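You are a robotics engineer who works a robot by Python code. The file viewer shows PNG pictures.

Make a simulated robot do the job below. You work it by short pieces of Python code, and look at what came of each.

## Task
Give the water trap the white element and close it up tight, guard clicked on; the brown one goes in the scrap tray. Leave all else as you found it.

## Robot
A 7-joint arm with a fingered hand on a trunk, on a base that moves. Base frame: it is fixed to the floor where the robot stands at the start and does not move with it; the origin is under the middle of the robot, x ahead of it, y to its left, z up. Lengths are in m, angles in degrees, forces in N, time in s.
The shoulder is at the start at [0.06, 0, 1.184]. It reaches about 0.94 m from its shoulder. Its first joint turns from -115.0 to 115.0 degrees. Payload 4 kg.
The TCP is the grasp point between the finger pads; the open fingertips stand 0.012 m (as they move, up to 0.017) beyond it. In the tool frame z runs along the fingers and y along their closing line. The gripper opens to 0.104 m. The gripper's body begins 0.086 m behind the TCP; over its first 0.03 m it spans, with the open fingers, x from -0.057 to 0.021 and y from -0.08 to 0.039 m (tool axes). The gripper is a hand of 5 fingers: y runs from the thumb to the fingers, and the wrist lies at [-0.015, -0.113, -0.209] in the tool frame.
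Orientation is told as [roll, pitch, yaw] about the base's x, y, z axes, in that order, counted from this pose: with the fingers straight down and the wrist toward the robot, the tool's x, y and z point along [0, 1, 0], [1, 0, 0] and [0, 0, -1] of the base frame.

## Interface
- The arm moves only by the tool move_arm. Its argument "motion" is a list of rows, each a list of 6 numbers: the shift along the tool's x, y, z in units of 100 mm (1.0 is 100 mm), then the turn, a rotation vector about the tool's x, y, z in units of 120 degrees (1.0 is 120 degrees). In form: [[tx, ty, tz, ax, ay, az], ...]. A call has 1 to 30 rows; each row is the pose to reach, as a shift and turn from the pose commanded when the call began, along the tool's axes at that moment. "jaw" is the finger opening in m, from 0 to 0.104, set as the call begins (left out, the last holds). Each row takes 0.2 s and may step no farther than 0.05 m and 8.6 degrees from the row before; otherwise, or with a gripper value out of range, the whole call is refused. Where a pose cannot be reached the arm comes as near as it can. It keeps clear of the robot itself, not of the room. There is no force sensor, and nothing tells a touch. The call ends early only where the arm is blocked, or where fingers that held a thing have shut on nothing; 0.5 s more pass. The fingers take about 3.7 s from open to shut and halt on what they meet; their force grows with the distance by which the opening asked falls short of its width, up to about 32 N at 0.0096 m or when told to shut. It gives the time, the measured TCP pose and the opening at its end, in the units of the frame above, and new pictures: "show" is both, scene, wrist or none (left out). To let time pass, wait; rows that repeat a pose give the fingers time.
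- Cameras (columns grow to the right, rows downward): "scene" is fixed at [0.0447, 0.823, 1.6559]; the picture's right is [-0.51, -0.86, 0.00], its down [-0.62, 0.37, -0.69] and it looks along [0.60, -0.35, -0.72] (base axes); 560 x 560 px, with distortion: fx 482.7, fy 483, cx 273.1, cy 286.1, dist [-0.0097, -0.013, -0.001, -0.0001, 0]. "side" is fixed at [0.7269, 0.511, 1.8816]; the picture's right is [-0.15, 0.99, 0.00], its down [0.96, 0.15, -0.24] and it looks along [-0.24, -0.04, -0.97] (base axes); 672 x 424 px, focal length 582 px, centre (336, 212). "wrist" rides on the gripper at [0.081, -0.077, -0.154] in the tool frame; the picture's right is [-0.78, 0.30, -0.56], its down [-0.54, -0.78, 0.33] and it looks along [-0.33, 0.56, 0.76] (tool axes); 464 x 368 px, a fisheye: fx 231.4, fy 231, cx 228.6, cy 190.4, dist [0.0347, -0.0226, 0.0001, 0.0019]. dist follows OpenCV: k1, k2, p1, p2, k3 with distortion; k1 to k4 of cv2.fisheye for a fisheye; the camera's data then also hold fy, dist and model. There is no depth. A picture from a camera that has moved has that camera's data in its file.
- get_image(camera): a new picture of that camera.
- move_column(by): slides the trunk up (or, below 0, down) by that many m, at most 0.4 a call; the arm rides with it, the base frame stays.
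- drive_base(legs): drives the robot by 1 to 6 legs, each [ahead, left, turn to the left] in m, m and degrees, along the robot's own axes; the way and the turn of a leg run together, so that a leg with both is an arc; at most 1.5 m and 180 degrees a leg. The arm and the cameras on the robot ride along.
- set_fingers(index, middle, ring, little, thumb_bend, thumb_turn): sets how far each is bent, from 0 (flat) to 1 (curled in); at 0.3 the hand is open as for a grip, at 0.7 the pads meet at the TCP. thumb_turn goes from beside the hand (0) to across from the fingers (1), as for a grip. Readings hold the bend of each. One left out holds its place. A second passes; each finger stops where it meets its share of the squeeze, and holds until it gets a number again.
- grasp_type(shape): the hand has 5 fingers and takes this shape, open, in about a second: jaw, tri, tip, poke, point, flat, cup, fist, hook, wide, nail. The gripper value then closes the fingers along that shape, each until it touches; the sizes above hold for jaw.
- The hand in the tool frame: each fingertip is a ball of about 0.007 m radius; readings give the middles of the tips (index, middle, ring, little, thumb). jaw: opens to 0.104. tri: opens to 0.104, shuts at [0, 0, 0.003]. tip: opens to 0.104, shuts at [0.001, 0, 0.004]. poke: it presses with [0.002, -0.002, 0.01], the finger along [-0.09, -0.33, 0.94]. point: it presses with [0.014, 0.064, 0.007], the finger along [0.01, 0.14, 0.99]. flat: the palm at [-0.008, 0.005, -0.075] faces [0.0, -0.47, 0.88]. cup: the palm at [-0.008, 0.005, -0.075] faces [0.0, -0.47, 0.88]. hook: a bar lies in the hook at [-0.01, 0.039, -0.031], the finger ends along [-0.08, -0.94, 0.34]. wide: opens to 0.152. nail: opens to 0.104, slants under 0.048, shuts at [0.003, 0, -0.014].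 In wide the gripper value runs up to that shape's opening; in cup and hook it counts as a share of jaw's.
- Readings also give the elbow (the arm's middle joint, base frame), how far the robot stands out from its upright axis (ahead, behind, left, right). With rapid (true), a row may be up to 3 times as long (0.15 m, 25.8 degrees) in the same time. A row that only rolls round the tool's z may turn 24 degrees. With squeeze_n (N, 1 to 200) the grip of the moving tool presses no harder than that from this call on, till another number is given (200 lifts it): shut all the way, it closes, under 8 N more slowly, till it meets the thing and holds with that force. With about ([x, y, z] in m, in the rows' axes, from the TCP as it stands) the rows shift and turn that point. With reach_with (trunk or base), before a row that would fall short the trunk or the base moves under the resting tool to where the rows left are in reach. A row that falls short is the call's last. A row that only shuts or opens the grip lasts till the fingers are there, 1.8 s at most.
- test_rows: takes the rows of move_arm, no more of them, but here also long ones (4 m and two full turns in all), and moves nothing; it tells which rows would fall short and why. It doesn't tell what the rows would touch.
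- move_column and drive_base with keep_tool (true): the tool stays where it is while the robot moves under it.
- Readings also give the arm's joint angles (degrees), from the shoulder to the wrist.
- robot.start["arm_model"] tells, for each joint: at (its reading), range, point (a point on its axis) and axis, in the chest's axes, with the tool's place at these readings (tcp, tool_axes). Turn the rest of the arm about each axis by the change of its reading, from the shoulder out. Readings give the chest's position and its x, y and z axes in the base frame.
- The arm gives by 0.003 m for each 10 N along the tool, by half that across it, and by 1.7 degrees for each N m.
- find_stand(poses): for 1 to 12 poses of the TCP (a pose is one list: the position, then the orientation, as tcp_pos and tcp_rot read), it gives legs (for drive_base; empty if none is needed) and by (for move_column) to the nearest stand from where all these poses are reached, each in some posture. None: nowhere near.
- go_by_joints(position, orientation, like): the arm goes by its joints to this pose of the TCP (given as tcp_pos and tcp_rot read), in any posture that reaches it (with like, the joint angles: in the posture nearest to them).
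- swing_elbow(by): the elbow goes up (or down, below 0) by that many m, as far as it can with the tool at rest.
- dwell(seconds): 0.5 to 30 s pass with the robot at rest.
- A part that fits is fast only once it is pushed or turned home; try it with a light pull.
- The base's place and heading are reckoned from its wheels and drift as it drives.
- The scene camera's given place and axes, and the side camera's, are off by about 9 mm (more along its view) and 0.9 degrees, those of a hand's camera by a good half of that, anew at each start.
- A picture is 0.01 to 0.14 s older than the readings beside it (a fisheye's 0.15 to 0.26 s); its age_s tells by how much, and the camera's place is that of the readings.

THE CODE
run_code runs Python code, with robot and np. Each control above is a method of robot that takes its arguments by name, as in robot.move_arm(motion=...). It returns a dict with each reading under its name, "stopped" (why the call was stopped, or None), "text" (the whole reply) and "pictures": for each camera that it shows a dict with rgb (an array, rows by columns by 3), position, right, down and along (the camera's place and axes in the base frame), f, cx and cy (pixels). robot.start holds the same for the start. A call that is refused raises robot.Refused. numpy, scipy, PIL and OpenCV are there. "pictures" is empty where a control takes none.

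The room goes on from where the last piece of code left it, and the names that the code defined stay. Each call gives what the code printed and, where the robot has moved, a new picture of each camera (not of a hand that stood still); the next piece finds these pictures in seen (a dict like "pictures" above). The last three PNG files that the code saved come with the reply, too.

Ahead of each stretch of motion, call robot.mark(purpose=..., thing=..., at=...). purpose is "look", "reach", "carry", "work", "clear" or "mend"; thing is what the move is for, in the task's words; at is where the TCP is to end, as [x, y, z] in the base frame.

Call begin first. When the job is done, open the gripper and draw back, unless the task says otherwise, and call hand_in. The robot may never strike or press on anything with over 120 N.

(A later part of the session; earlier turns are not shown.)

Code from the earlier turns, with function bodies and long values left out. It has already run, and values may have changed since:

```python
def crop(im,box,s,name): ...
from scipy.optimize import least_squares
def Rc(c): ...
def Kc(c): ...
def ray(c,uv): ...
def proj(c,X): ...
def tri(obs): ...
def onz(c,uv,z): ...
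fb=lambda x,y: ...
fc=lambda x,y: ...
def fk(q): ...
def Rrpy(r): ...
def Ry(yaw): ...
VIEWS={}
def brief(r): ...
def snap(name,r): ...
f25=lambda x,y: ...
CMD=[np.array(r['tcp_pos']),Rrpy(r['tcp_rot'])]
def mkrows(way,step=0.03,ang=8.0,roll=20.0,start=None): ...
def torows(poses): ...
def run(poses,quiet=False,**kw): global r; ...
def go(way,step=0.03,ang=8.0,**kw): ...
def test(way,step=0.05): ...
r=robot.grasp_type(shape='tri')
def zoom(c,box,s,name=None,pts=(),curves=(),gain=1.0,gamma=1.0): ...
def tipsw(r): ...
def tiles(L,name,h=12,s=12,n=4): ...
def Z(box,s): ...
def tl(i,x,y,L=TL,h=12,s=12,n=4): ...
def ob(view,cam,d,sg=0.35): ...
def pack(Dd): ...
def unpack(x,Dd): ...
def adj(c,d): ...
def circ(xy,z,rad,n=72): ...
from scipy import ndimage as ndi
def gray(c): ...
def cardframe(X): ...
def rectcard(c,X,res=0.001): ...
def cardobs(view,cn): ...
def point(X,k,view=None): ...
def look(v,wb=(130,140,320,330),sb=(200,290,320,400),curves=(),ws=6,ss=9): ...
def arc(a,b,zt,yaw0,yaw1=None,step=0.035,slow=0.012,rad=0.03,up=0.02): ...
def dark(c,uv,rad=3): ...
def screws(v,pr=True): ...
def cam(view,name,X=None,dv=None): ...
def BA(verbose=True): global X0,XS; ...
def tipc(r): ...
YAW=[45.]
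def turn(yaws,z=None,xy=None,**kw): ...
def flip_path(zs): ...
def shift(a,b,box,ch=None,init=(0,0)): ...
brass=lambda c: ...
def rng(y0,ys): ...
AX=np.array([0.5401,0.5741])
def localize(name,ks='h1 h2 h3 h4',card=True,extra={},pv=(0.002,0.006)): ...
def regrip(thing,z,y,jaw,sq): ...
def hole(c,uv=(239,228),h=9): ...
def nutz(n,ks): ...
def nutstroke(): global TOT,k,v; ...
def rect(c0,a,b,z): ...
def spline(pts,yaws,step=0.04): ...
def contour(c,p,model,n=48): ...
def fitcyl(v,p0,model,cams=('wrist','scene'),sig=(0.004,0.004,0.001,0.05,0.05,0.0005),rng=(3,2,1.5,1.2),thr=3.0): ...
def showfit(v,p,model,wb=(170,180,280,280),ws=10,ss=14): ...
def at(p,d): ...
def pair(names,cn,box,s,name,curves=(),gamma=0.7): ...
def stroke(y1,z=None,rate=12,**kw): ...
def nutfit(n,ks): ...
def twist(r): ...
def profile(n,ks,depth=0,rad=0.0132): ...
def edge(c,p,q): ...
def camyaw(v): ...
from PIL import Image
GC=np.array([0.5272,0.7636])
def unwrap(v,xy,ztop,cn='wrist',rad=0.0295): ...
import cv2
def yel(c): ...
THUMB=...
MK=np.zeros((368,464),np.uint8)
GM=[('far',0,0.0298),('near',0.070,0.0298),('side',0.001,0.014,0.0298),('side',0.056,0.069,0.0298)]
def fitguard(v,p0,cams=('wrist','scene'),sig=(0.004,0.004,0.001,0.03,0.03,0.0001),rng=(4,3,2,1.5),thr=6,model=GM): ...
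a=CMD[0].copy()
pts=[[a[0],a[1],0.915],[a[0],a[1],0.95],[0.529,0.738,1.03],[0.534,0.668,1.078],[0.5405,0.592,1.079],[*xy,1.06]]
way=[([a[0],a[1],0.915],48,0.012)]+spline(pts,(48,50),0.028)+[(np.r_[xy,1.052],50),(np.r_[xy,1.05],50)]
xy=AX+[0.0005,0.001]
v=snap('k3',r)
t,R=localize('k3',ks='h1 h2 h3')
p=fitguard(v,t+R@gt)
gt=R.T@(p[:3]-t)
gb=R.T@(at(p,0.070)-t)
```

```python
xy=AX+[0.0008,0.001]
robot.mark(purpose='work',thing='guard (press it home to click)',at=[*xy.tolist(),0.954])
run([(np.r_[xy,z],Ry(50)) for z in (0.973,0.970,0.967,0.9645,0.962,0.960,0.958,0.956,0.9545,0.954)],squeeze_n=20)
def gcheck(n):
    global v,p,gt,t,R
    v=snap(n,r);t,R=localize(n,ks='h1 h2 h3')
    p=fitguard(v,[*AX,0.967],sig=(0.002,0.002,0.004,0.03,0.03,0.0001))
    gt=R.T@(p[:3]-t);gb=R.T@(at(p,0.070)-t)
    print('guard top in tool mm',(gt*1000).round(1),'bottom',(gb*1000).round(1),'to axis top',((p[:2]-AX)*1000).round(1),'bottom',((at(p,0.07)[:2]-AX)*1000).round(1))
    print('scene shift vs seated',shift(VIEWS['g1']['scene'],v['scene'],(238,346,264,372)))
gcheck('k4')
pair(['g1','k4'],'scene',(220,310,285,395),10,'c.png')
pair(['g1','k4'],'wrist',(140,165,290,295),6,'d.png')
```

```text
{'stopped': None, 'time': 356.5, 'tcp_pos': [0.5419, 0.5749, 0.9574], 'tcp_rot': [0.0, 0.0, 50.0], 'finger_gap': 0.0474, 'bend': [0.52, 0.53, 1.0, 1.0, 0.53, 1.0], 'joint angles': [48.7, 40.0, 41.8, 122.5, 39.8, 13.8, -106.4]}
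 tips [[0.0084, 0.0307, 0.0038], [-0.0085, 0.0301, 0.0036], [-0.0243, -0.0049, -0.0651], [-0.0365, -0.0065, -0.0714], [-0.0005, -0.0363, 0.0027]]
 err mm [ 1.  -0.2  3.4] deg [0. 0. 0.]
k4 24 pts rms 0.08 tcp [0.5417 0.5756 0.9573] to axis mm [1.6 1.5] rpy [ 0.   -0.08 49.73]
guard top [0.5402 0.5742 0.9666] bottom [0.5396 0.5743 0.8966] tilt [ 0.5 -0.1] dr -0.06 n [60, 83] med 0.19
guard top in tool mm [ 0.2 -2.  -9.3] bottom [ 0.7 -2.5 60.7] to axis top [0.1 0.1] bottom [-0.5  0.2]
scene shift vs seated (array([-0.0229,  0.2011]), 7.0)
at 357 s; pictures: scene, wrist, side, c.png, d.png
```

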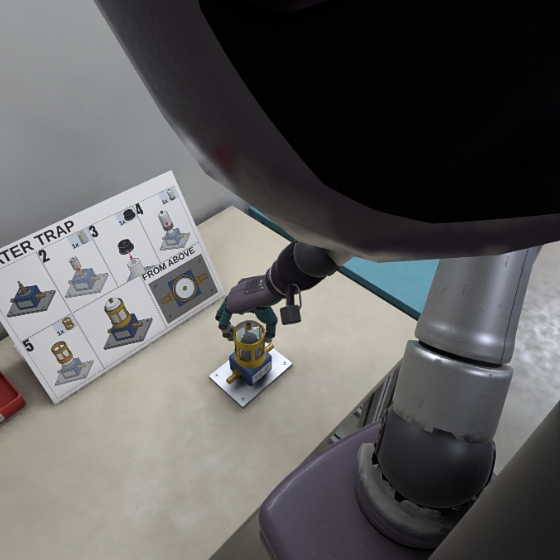

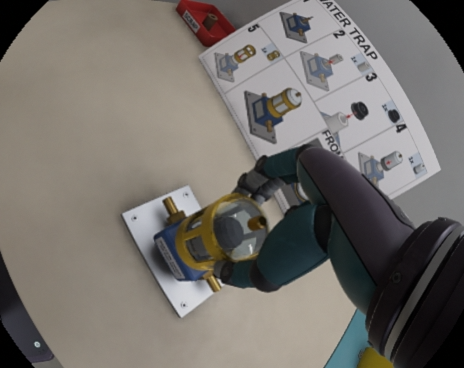

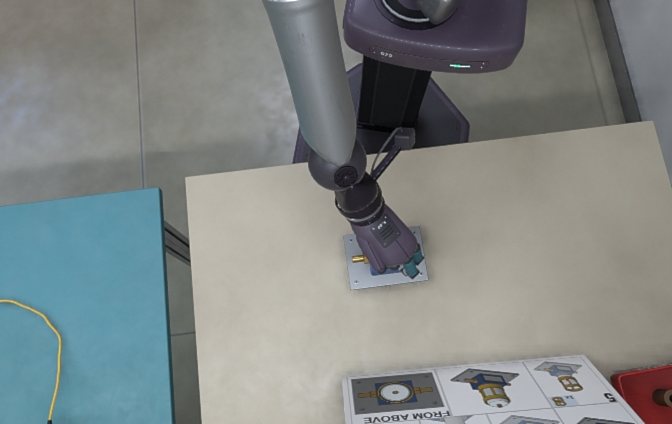

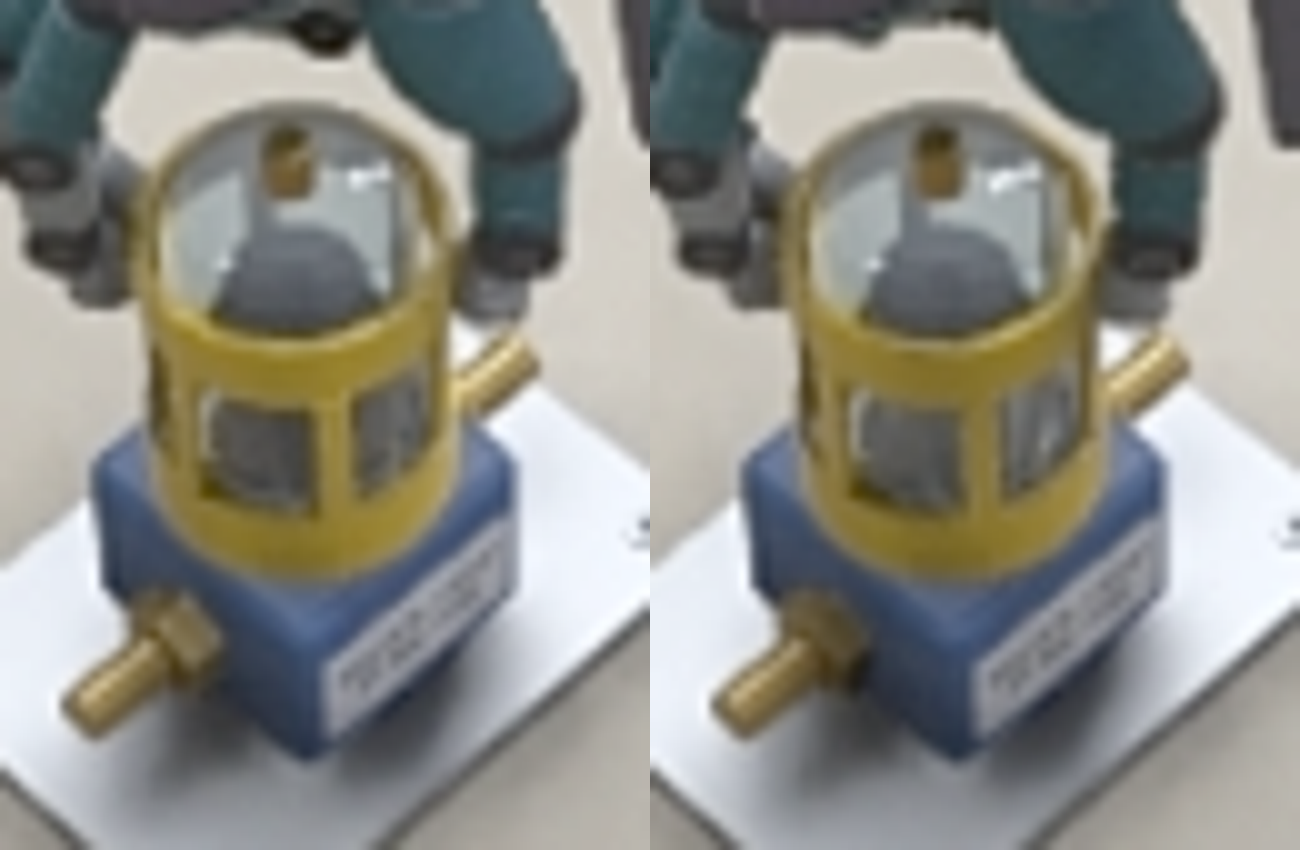

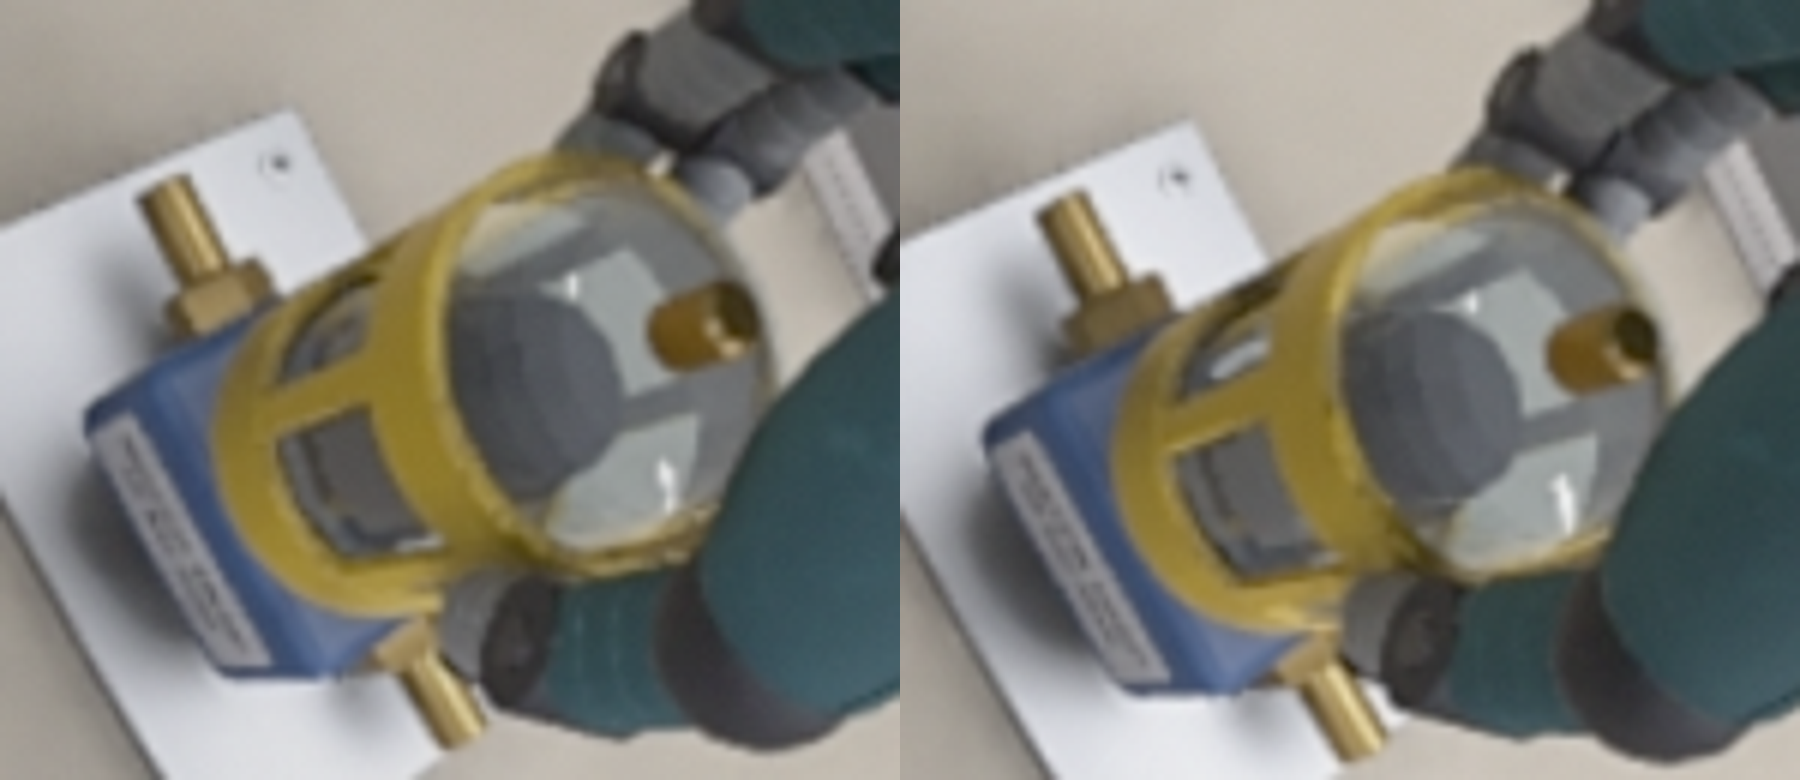

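```python
robot.mark(purpose='work',thing='guard (light pull to check the click)',at=[*xy.tolist(),0.9603])
run([(np.r_[xy,z],Ry(50)) for z in (0.9565,0.9585,0.9598,0.9603)])
gcheck('k5')
print('shift k4->k5',shift(VIEWS['k4']['scene'],v['scene'],(238,346,264,372)))
print('shift g0->g1',shift(VIEWS['g0']['scene'],VIEWS['g1']['scene'],(238,346,264,372)))
print('hand k4->k5',shift(VIEWS['k4']['scene'],v['scene'],(228,285,275,312)))
pair(['g1','k4','k5'],'scene',(220,310,285,395),9,'c.png')
pair(['k4','k5'],'wrist',(140,165,290,295),6,'d.png')
```

```text
{'stopped': None, 'time': 357.4, 'tcp_pos': [0.5416, 0.5761, 0.9585], 'tcp_rot': [0.1, 0.0, 50.1], 'finger_gap': 0.0474, 'bend': [0.52, 0.53, 1.0, 1.0, 0.53, 1.0], 'joint angles': [48.8, 39.6, 41.8, 122.5, 39.7, 14.1, -106.2]}
 tips [[0.0084, 0.0307, 0.0038], [-0.0085, 0.0301, 0.0036], [-0.0243, -0.0049, -0.0651], [-0.0365, -0.0065, -0.0714], [-0.0005, -0.0363, 0.0027]]
 err mm [ 0.7  1.  -1.8] deg [0.06 0.08 0.1 ]
k5 24 pts rms 0.07 tcp [0.5417 0.5753 0.9581] to axis mm [1.6 1.2] rpy [-0.    0.03 50.16]
guard top [0.5403 0.574  0.9667] bottom [0.5397 0.5742 0.8967] tilt [ 0.5 -0.1] dr -0.06 n [60, 79] med 0.19
guard top in tool mm [ 0.3 -1.9 -8.6] bottom [ 0.9 -2.2 61.4] to axis top [ 0.2 -0.1] bottom [-0.4  0.1]
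scene shift vs seated (array([-0.0016,  0.1917]), 6.9)
shift k4->k5 (array([ 0.0182, -0.0038]), 0.9)
shift g0->g1 (array([ 0.0129, -0.0178]), 1.4)
hand k4->k5 (array([ 0.0999, -0.4738]), 2.2)
at 357 s; pictures: scene, wrist, side, c.png, d.png
```

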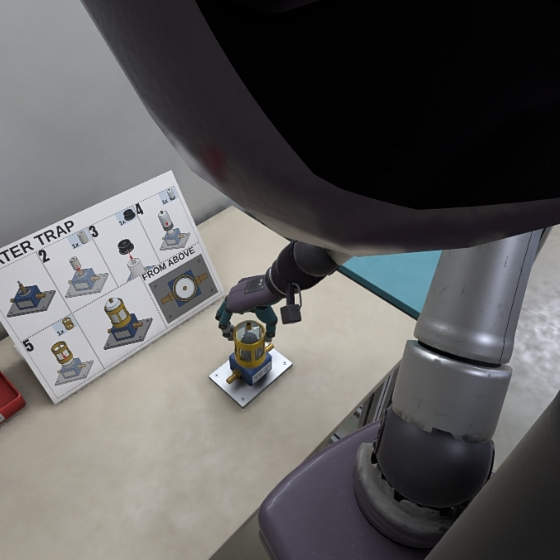

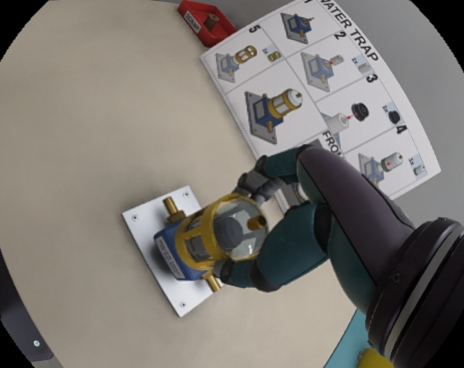

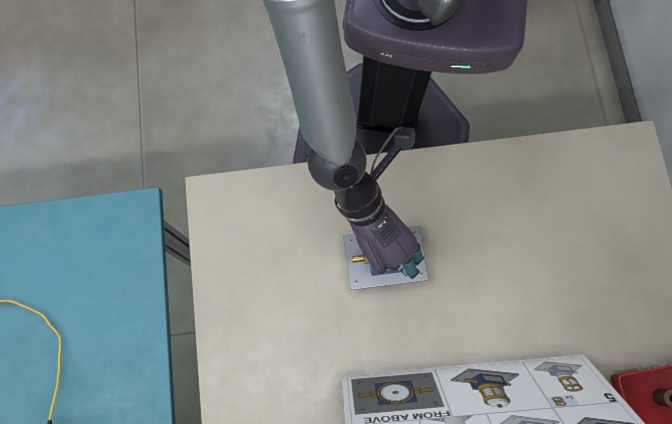

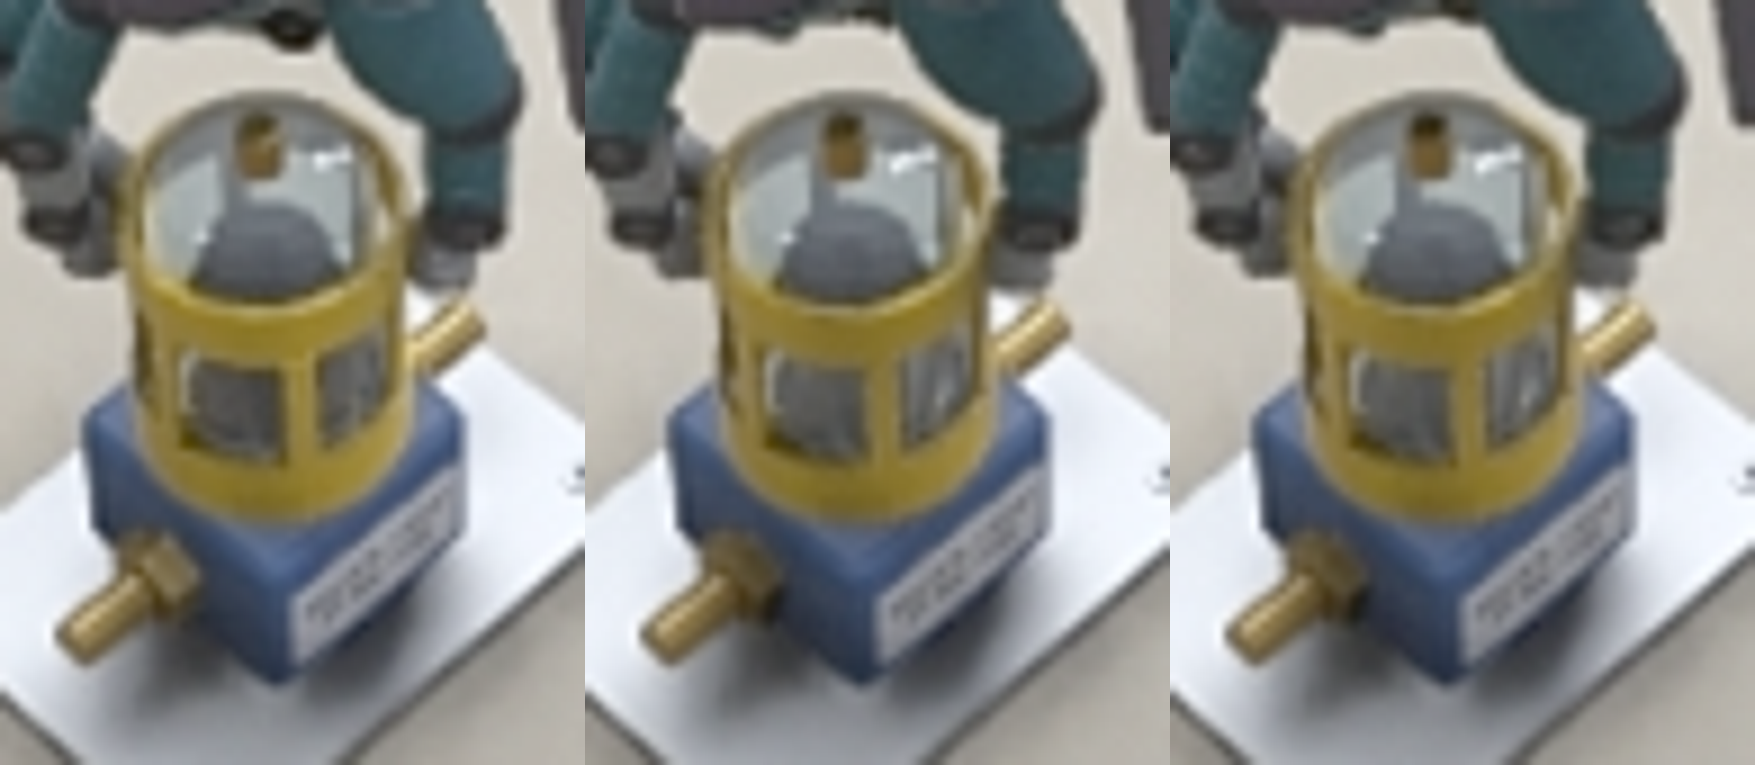

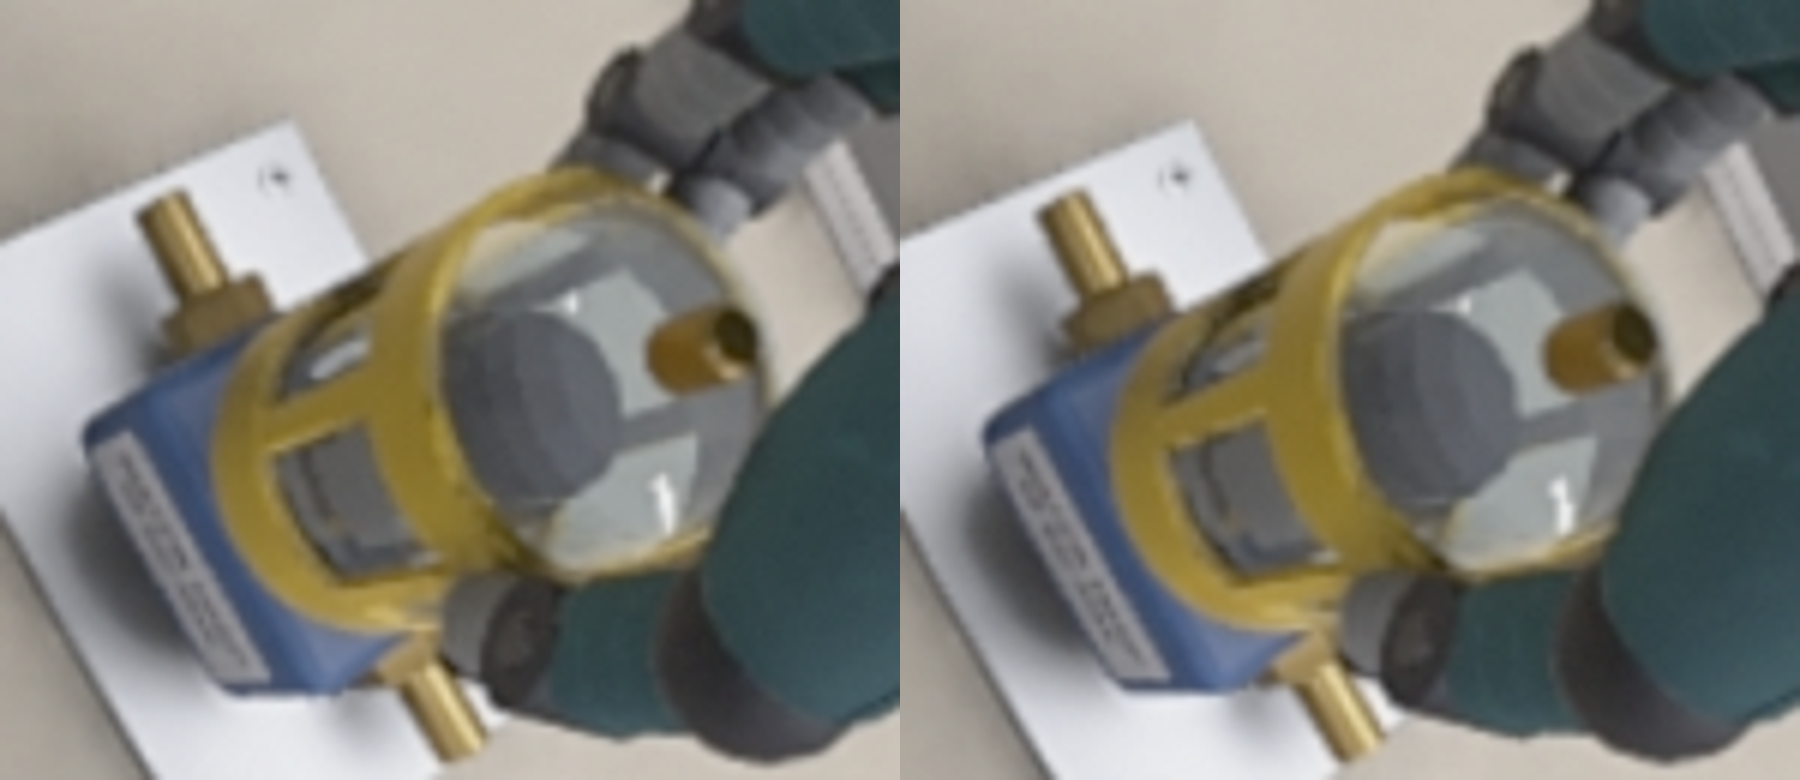

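```python
for n,v_ in VIEWS.items():
    rr=v_.get('r',{})
    if 'cmd' in rr and 30<rr['tcp_rot'][2]<60 and np.linalg.norm(np.array(rr['tcp_pos'][:2])-AX)<0.02:
        print(n,'cmd z',round(rr['cmd'][0][2],4),'read err',round(rr['e'][2]*1000,1),'vis err',round((v_['T'][0][2]-rr['cmd'][0][2])*1000,1) if 'T' in v_ else None,'gap',rr['finger_gap'])
```

```text
pre cmd z 1.02 read err 0.9 vis err None gap 0.1022
g0 cmd z 0.956 read err -0.3 vis err -1.2 gap 0.0797
g1 cmd z 0.957 read err 0.2 vis err -0.0 gap 0.0529
g2 cmd z 0.969 read err -0.8 vis err None gap 0.0418
b0 cmd z 0.952 read err -0.5 vis err None gap 0.0681
b1 cmd z 0.951 read err -0.1 vis err -0.3 gap 0.0352
b6 cmd z 0.957 read err -2.7 vis err -3.0 gap 0.038
b11 cmd z 0.9595 read err -3.1 vis err -2.9 gap 0.0372
b15 cmd z 0.961 read err -2.9 vis err -3.6 gap 0.0377
n3 cmd z 0.95 read err -1.3 vis err -0.7 gap 0.0187
n6 cmd z 0.953 read err -0.9 vis err -1.8 gap 0.0185
n10 cmd z 0.9567 read err -0.0 vis err -0.1 gap 0.0183
e0 cmd z 0.925 read err 1.6 vis err 0.9 gap 0.0463
e1 cmd z 0.9245 read err 1.5 vis err 0.1 gap 0.0199
w2 cmd z 0.985 read err -0.6 vis err 1.5 gap 0.0197
w3 cmd z 0.966 read err 1.4 vis err 0.9 gap 0.0187
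w4 cmd z 0.9215 read err 1.8 vis err 3.8 gap 0.0185
w5 cmd z 0.924 read err -0.4 vis err -0.4 gap 0.0467
m2 cmd z 0.9648 read err -1.0 vis err -0.4 gap 0.0183
m3 cmd z 0.9497 read err 2.8 vis err 1.8 gap 0.0195
m12 cmd z 0.9475 read err 0.9 vis err 0.8 gap 0.018
c2 cmd z 1.013 read err 1.6 vis err 1.2 gap 0.042
c3 cmd z 0.9625 read err 0.3 vis err 2.1 gap 0.042
c4 cmd z 0.9525 read err 2.7 vis err 2.4 gap 0.0422
c8 cmd z 0.951 read err 0.3 vis err -0.1 gap 0.0373
k2 cmd z 1.05 read err -0.2 vis err 2.6 gap 0.0495
k3 cmd z 0.9755 read err -0.8 vis err 1.7 gap 0.049
k4 cmd z 0.954 read err 3.4 vis err 3.3 gap 0.0474
k5 cmd z 0.9603 read err -1.8 vis err -2.2 gap 0.0474
at 357 s; pictures: none, as the robot has not moved
```

```python
END=[0.45,0.50,1.11]
robot.mark(purpose='clear',thing='guard',at=END)
run([(np.r_[xy,0.958],Ry(50))]*3,jaw=0.084)
assert r['finger_gap']>0.072
way=spline([[*xy,0.958],[*xy,1.0],[xy[0]-0.008,xy[1]-0.006,1.045],END],(50,30),0.025)
rows=mkrows(way);tt=robot.test_rows(motion=torows(rows))['text'];print(tt)
assert 'every row is in reach' in tt
go(way);YAW[0]=30
v=snap('end',r)
pair(['start','drive','end'],'scene',(205,305,300,410),6,'c.png')
pair(['start','end'],'side',(335,205,440,300),8,'d.png')
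T=Image.new('RGB',(672*2,424));T.paste(Image.fromarray(VIEWS['start']['side']['rgb']),(0,0));T.paste(Image.fromarray(v['side']['rgb']),(672,0));T.save('e.png')
```

```text
{'stopped': None, 'time': 358.6, 'tcp_pos': [0.5408, 0.5741, 0.9576], 'tcp_rot': [0.1, 0.0, 50.2], 'finger_gap': 0.0859, 'bend': [0.37, 0.38, 0.97, 0.99, 0.37, 0.98], 'joint angles': [48.6, 39.9, 41.7, 122.4, 39.6, 14.1, -106.2]}
 tips [[0.0089, 0.0487, 0.0035], [-0.0093, 0.0492, 0.0035], [-0.0242, -0.0075, -0.0579], [-0.038, -0.0078, -0.0663], [-0.0006, -0.0513, 0.003]]
 err mm [-0.1 -1.  -0.4] deg [0.06 0.08 0.2 ]
every row is in reach
fingertips at the last pose, as now bent (base frame): [[0.488, 0.533, 1.106], [0.497, 0.517, 1.106], [0.456, 0.475, 1.167], [0.461, 0.464, 1.175], [0.406, 0.475, 1.106]]
{'stopped': None, 'time': 361.6, 'tcp_pos': [0.4506, 0.5007, 1.1101], 'tcp_rot': [0.3, -0.1, 30.1], 'finger_gap': 0.0855, 'bend': [0.37, 0.38, 0.95, 0.96, 0.37, 0.98], 'joint angles': [65.3, -6.2, 32.4, 132.9, 52.9, 47.7, -99.0]}
 tips [[0.0089, 0.0487, 0.0035], [-0.0093, 0.0492, 0.0035], [-0.025, -0.007, -0.0561], [-0.0372, -0.0086, -0.0621], [-0.0004, -0.0498, 0.0027]]
 err mm [0.6 0.7 0.1] deg [0.31 0.06 0.1 ]
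at 362 s; pictures: scene, wrist, side, c.png, d.png, e.png
```

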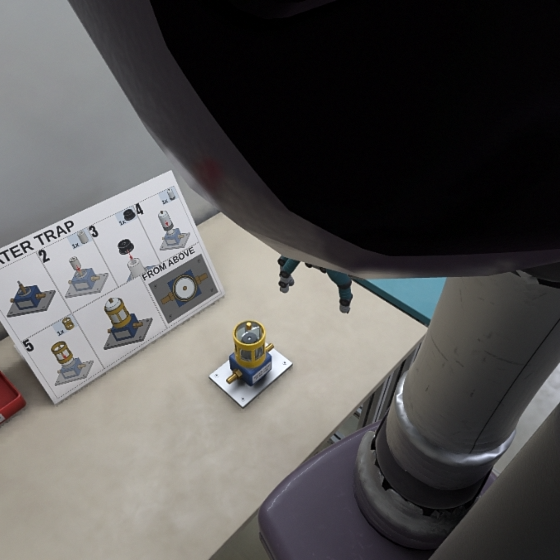

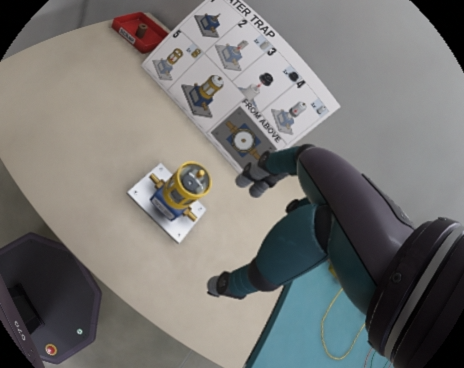

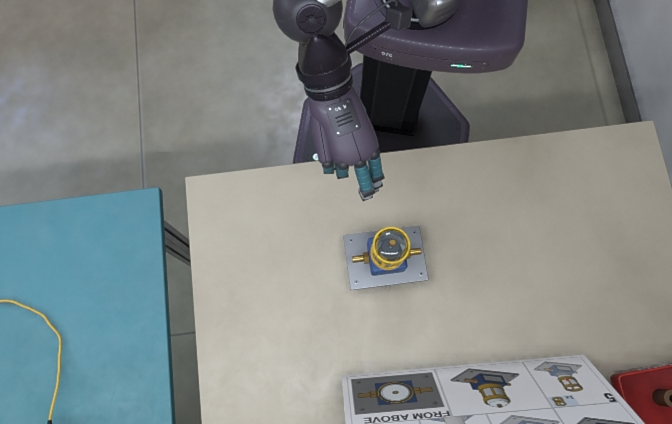

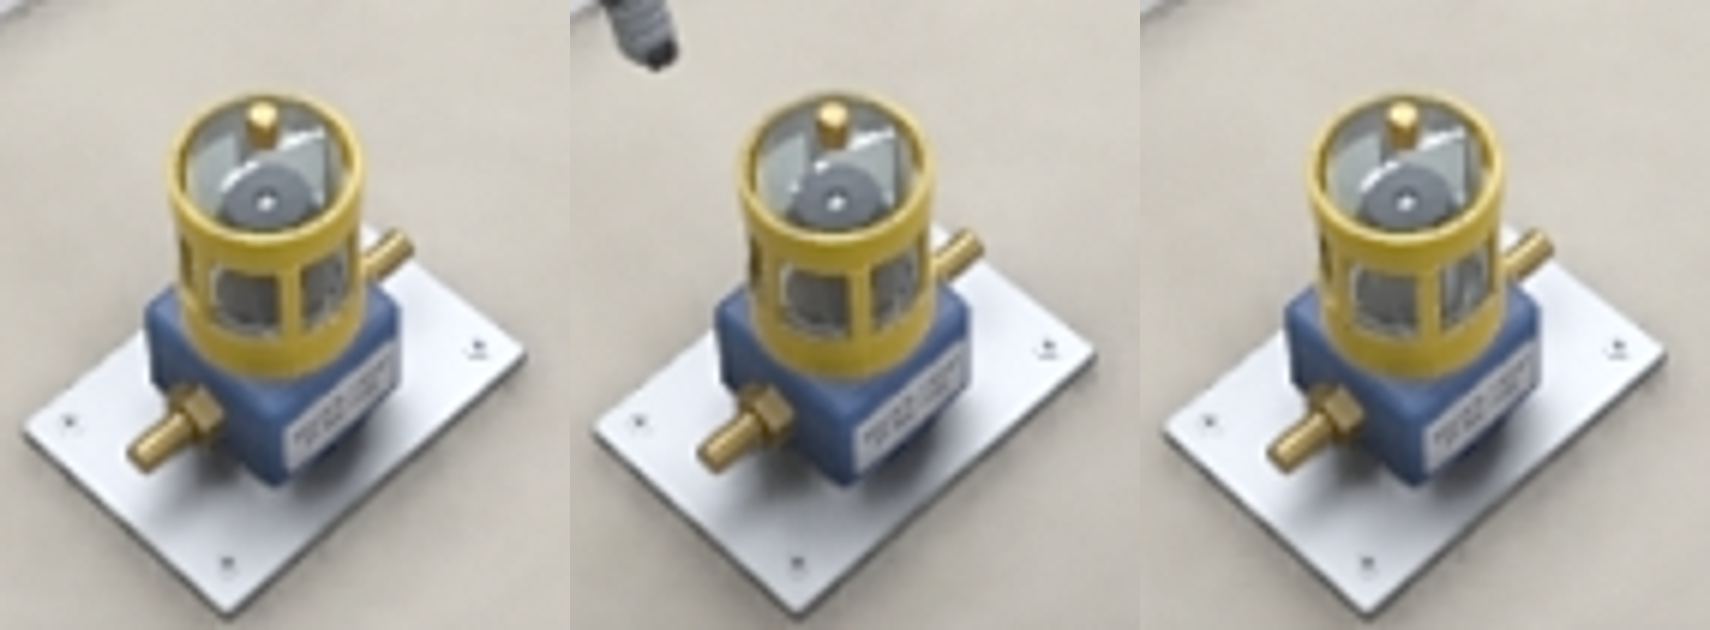

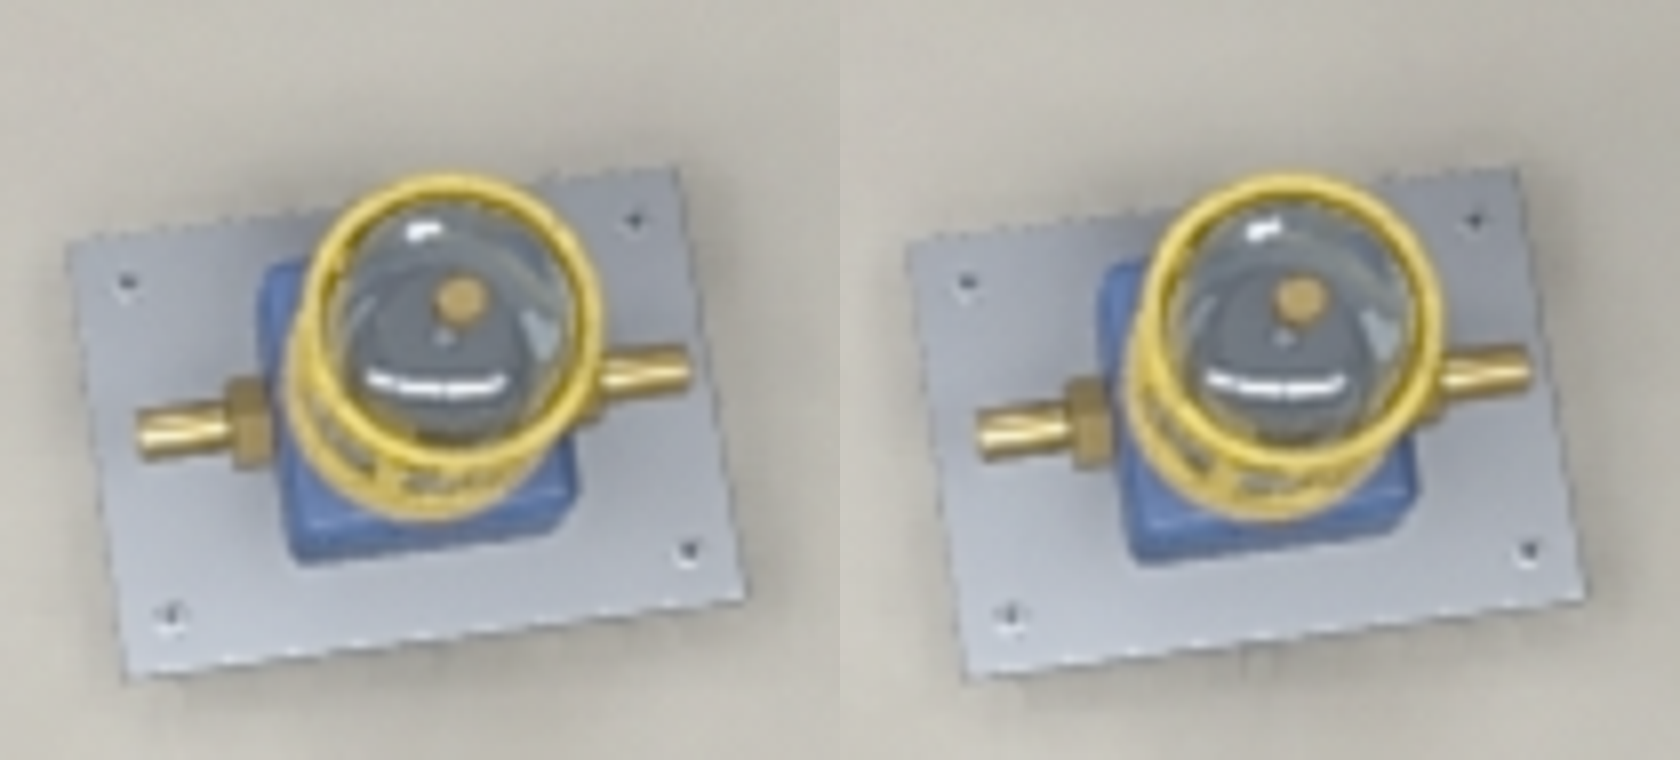

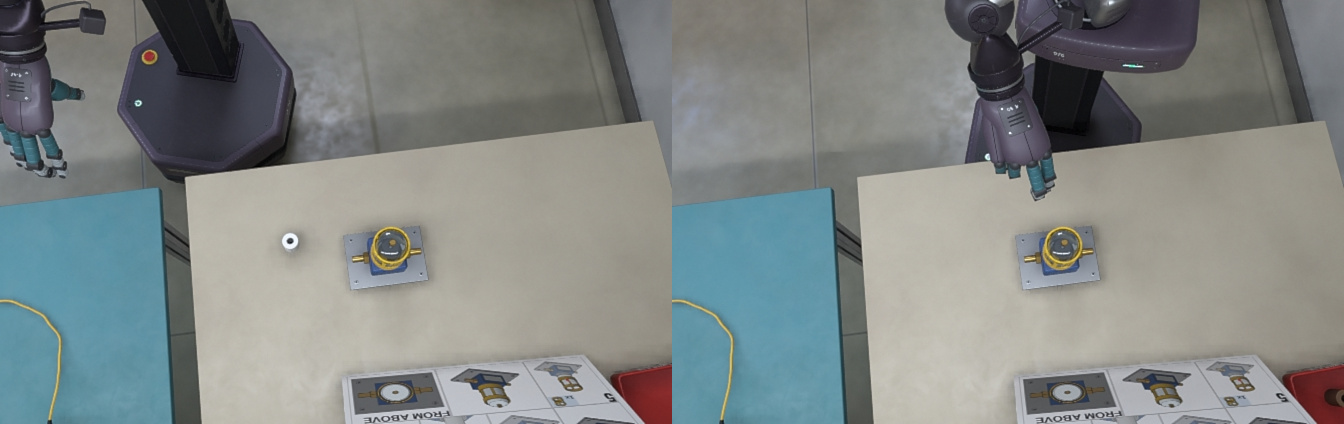

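```python
s0,s1=VIEWS['start']['scene'],VIEWS['end']['scene']
for nm,b in [('drain (bowl)',(244,320,254,330)),('retainer',(243,333,256,342)),('guard top rim',(238,342,260,349)),('guard bottom rim',(240,362,260,371)),('plate',(210,368,225,385)),('card',(100,290,160,350)),('tray',(0,380,25,420))]:
    d,q=shift(s0,s1,b);print(nm,d.round(3),'px ->',round(-d[1]/0.35,2),'mm up')
zoom(cam(VIEWS['end'],'wrist'),(105,5,180,60),12,'a.png')
zoom(cam(VIEWS['end'],'wrist'),(135,155,220,235),11,'b.png',gamma=0.7)
```

```text
drain (bowl) [ 0.051 -0.017] px -> 0.05 mm up
retainer [-0.02  -0.001] px -> 0.0 mm up
guard top rim [ 0.067 -0.034] px -> 0.1 mm up
guard bottom rim [0.082 0.013] px -> -0.04 mm up
plate [-0.019  0.005] px -> -0.01 mm up
card [-0.011 -0.008] px -> 0.02 mm up
tray [ 0.007 -0.04 ] px -> 0.11 mm up
at 362 s; pictures: a.png, b.png
```

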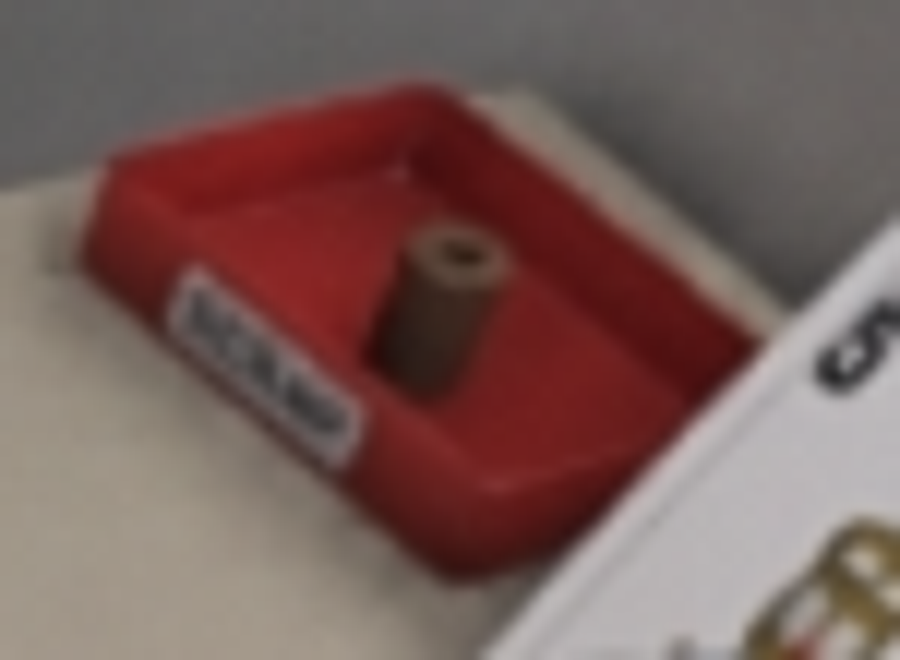

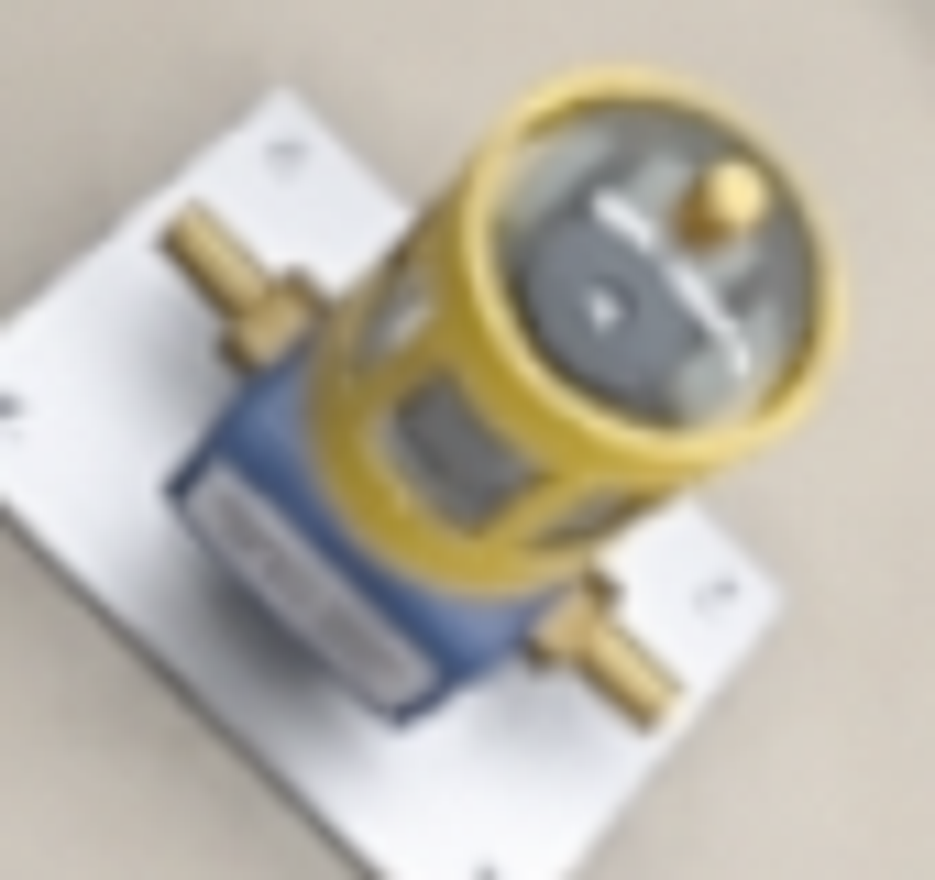

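Request:
hand_in()

```text
Handed in.
```

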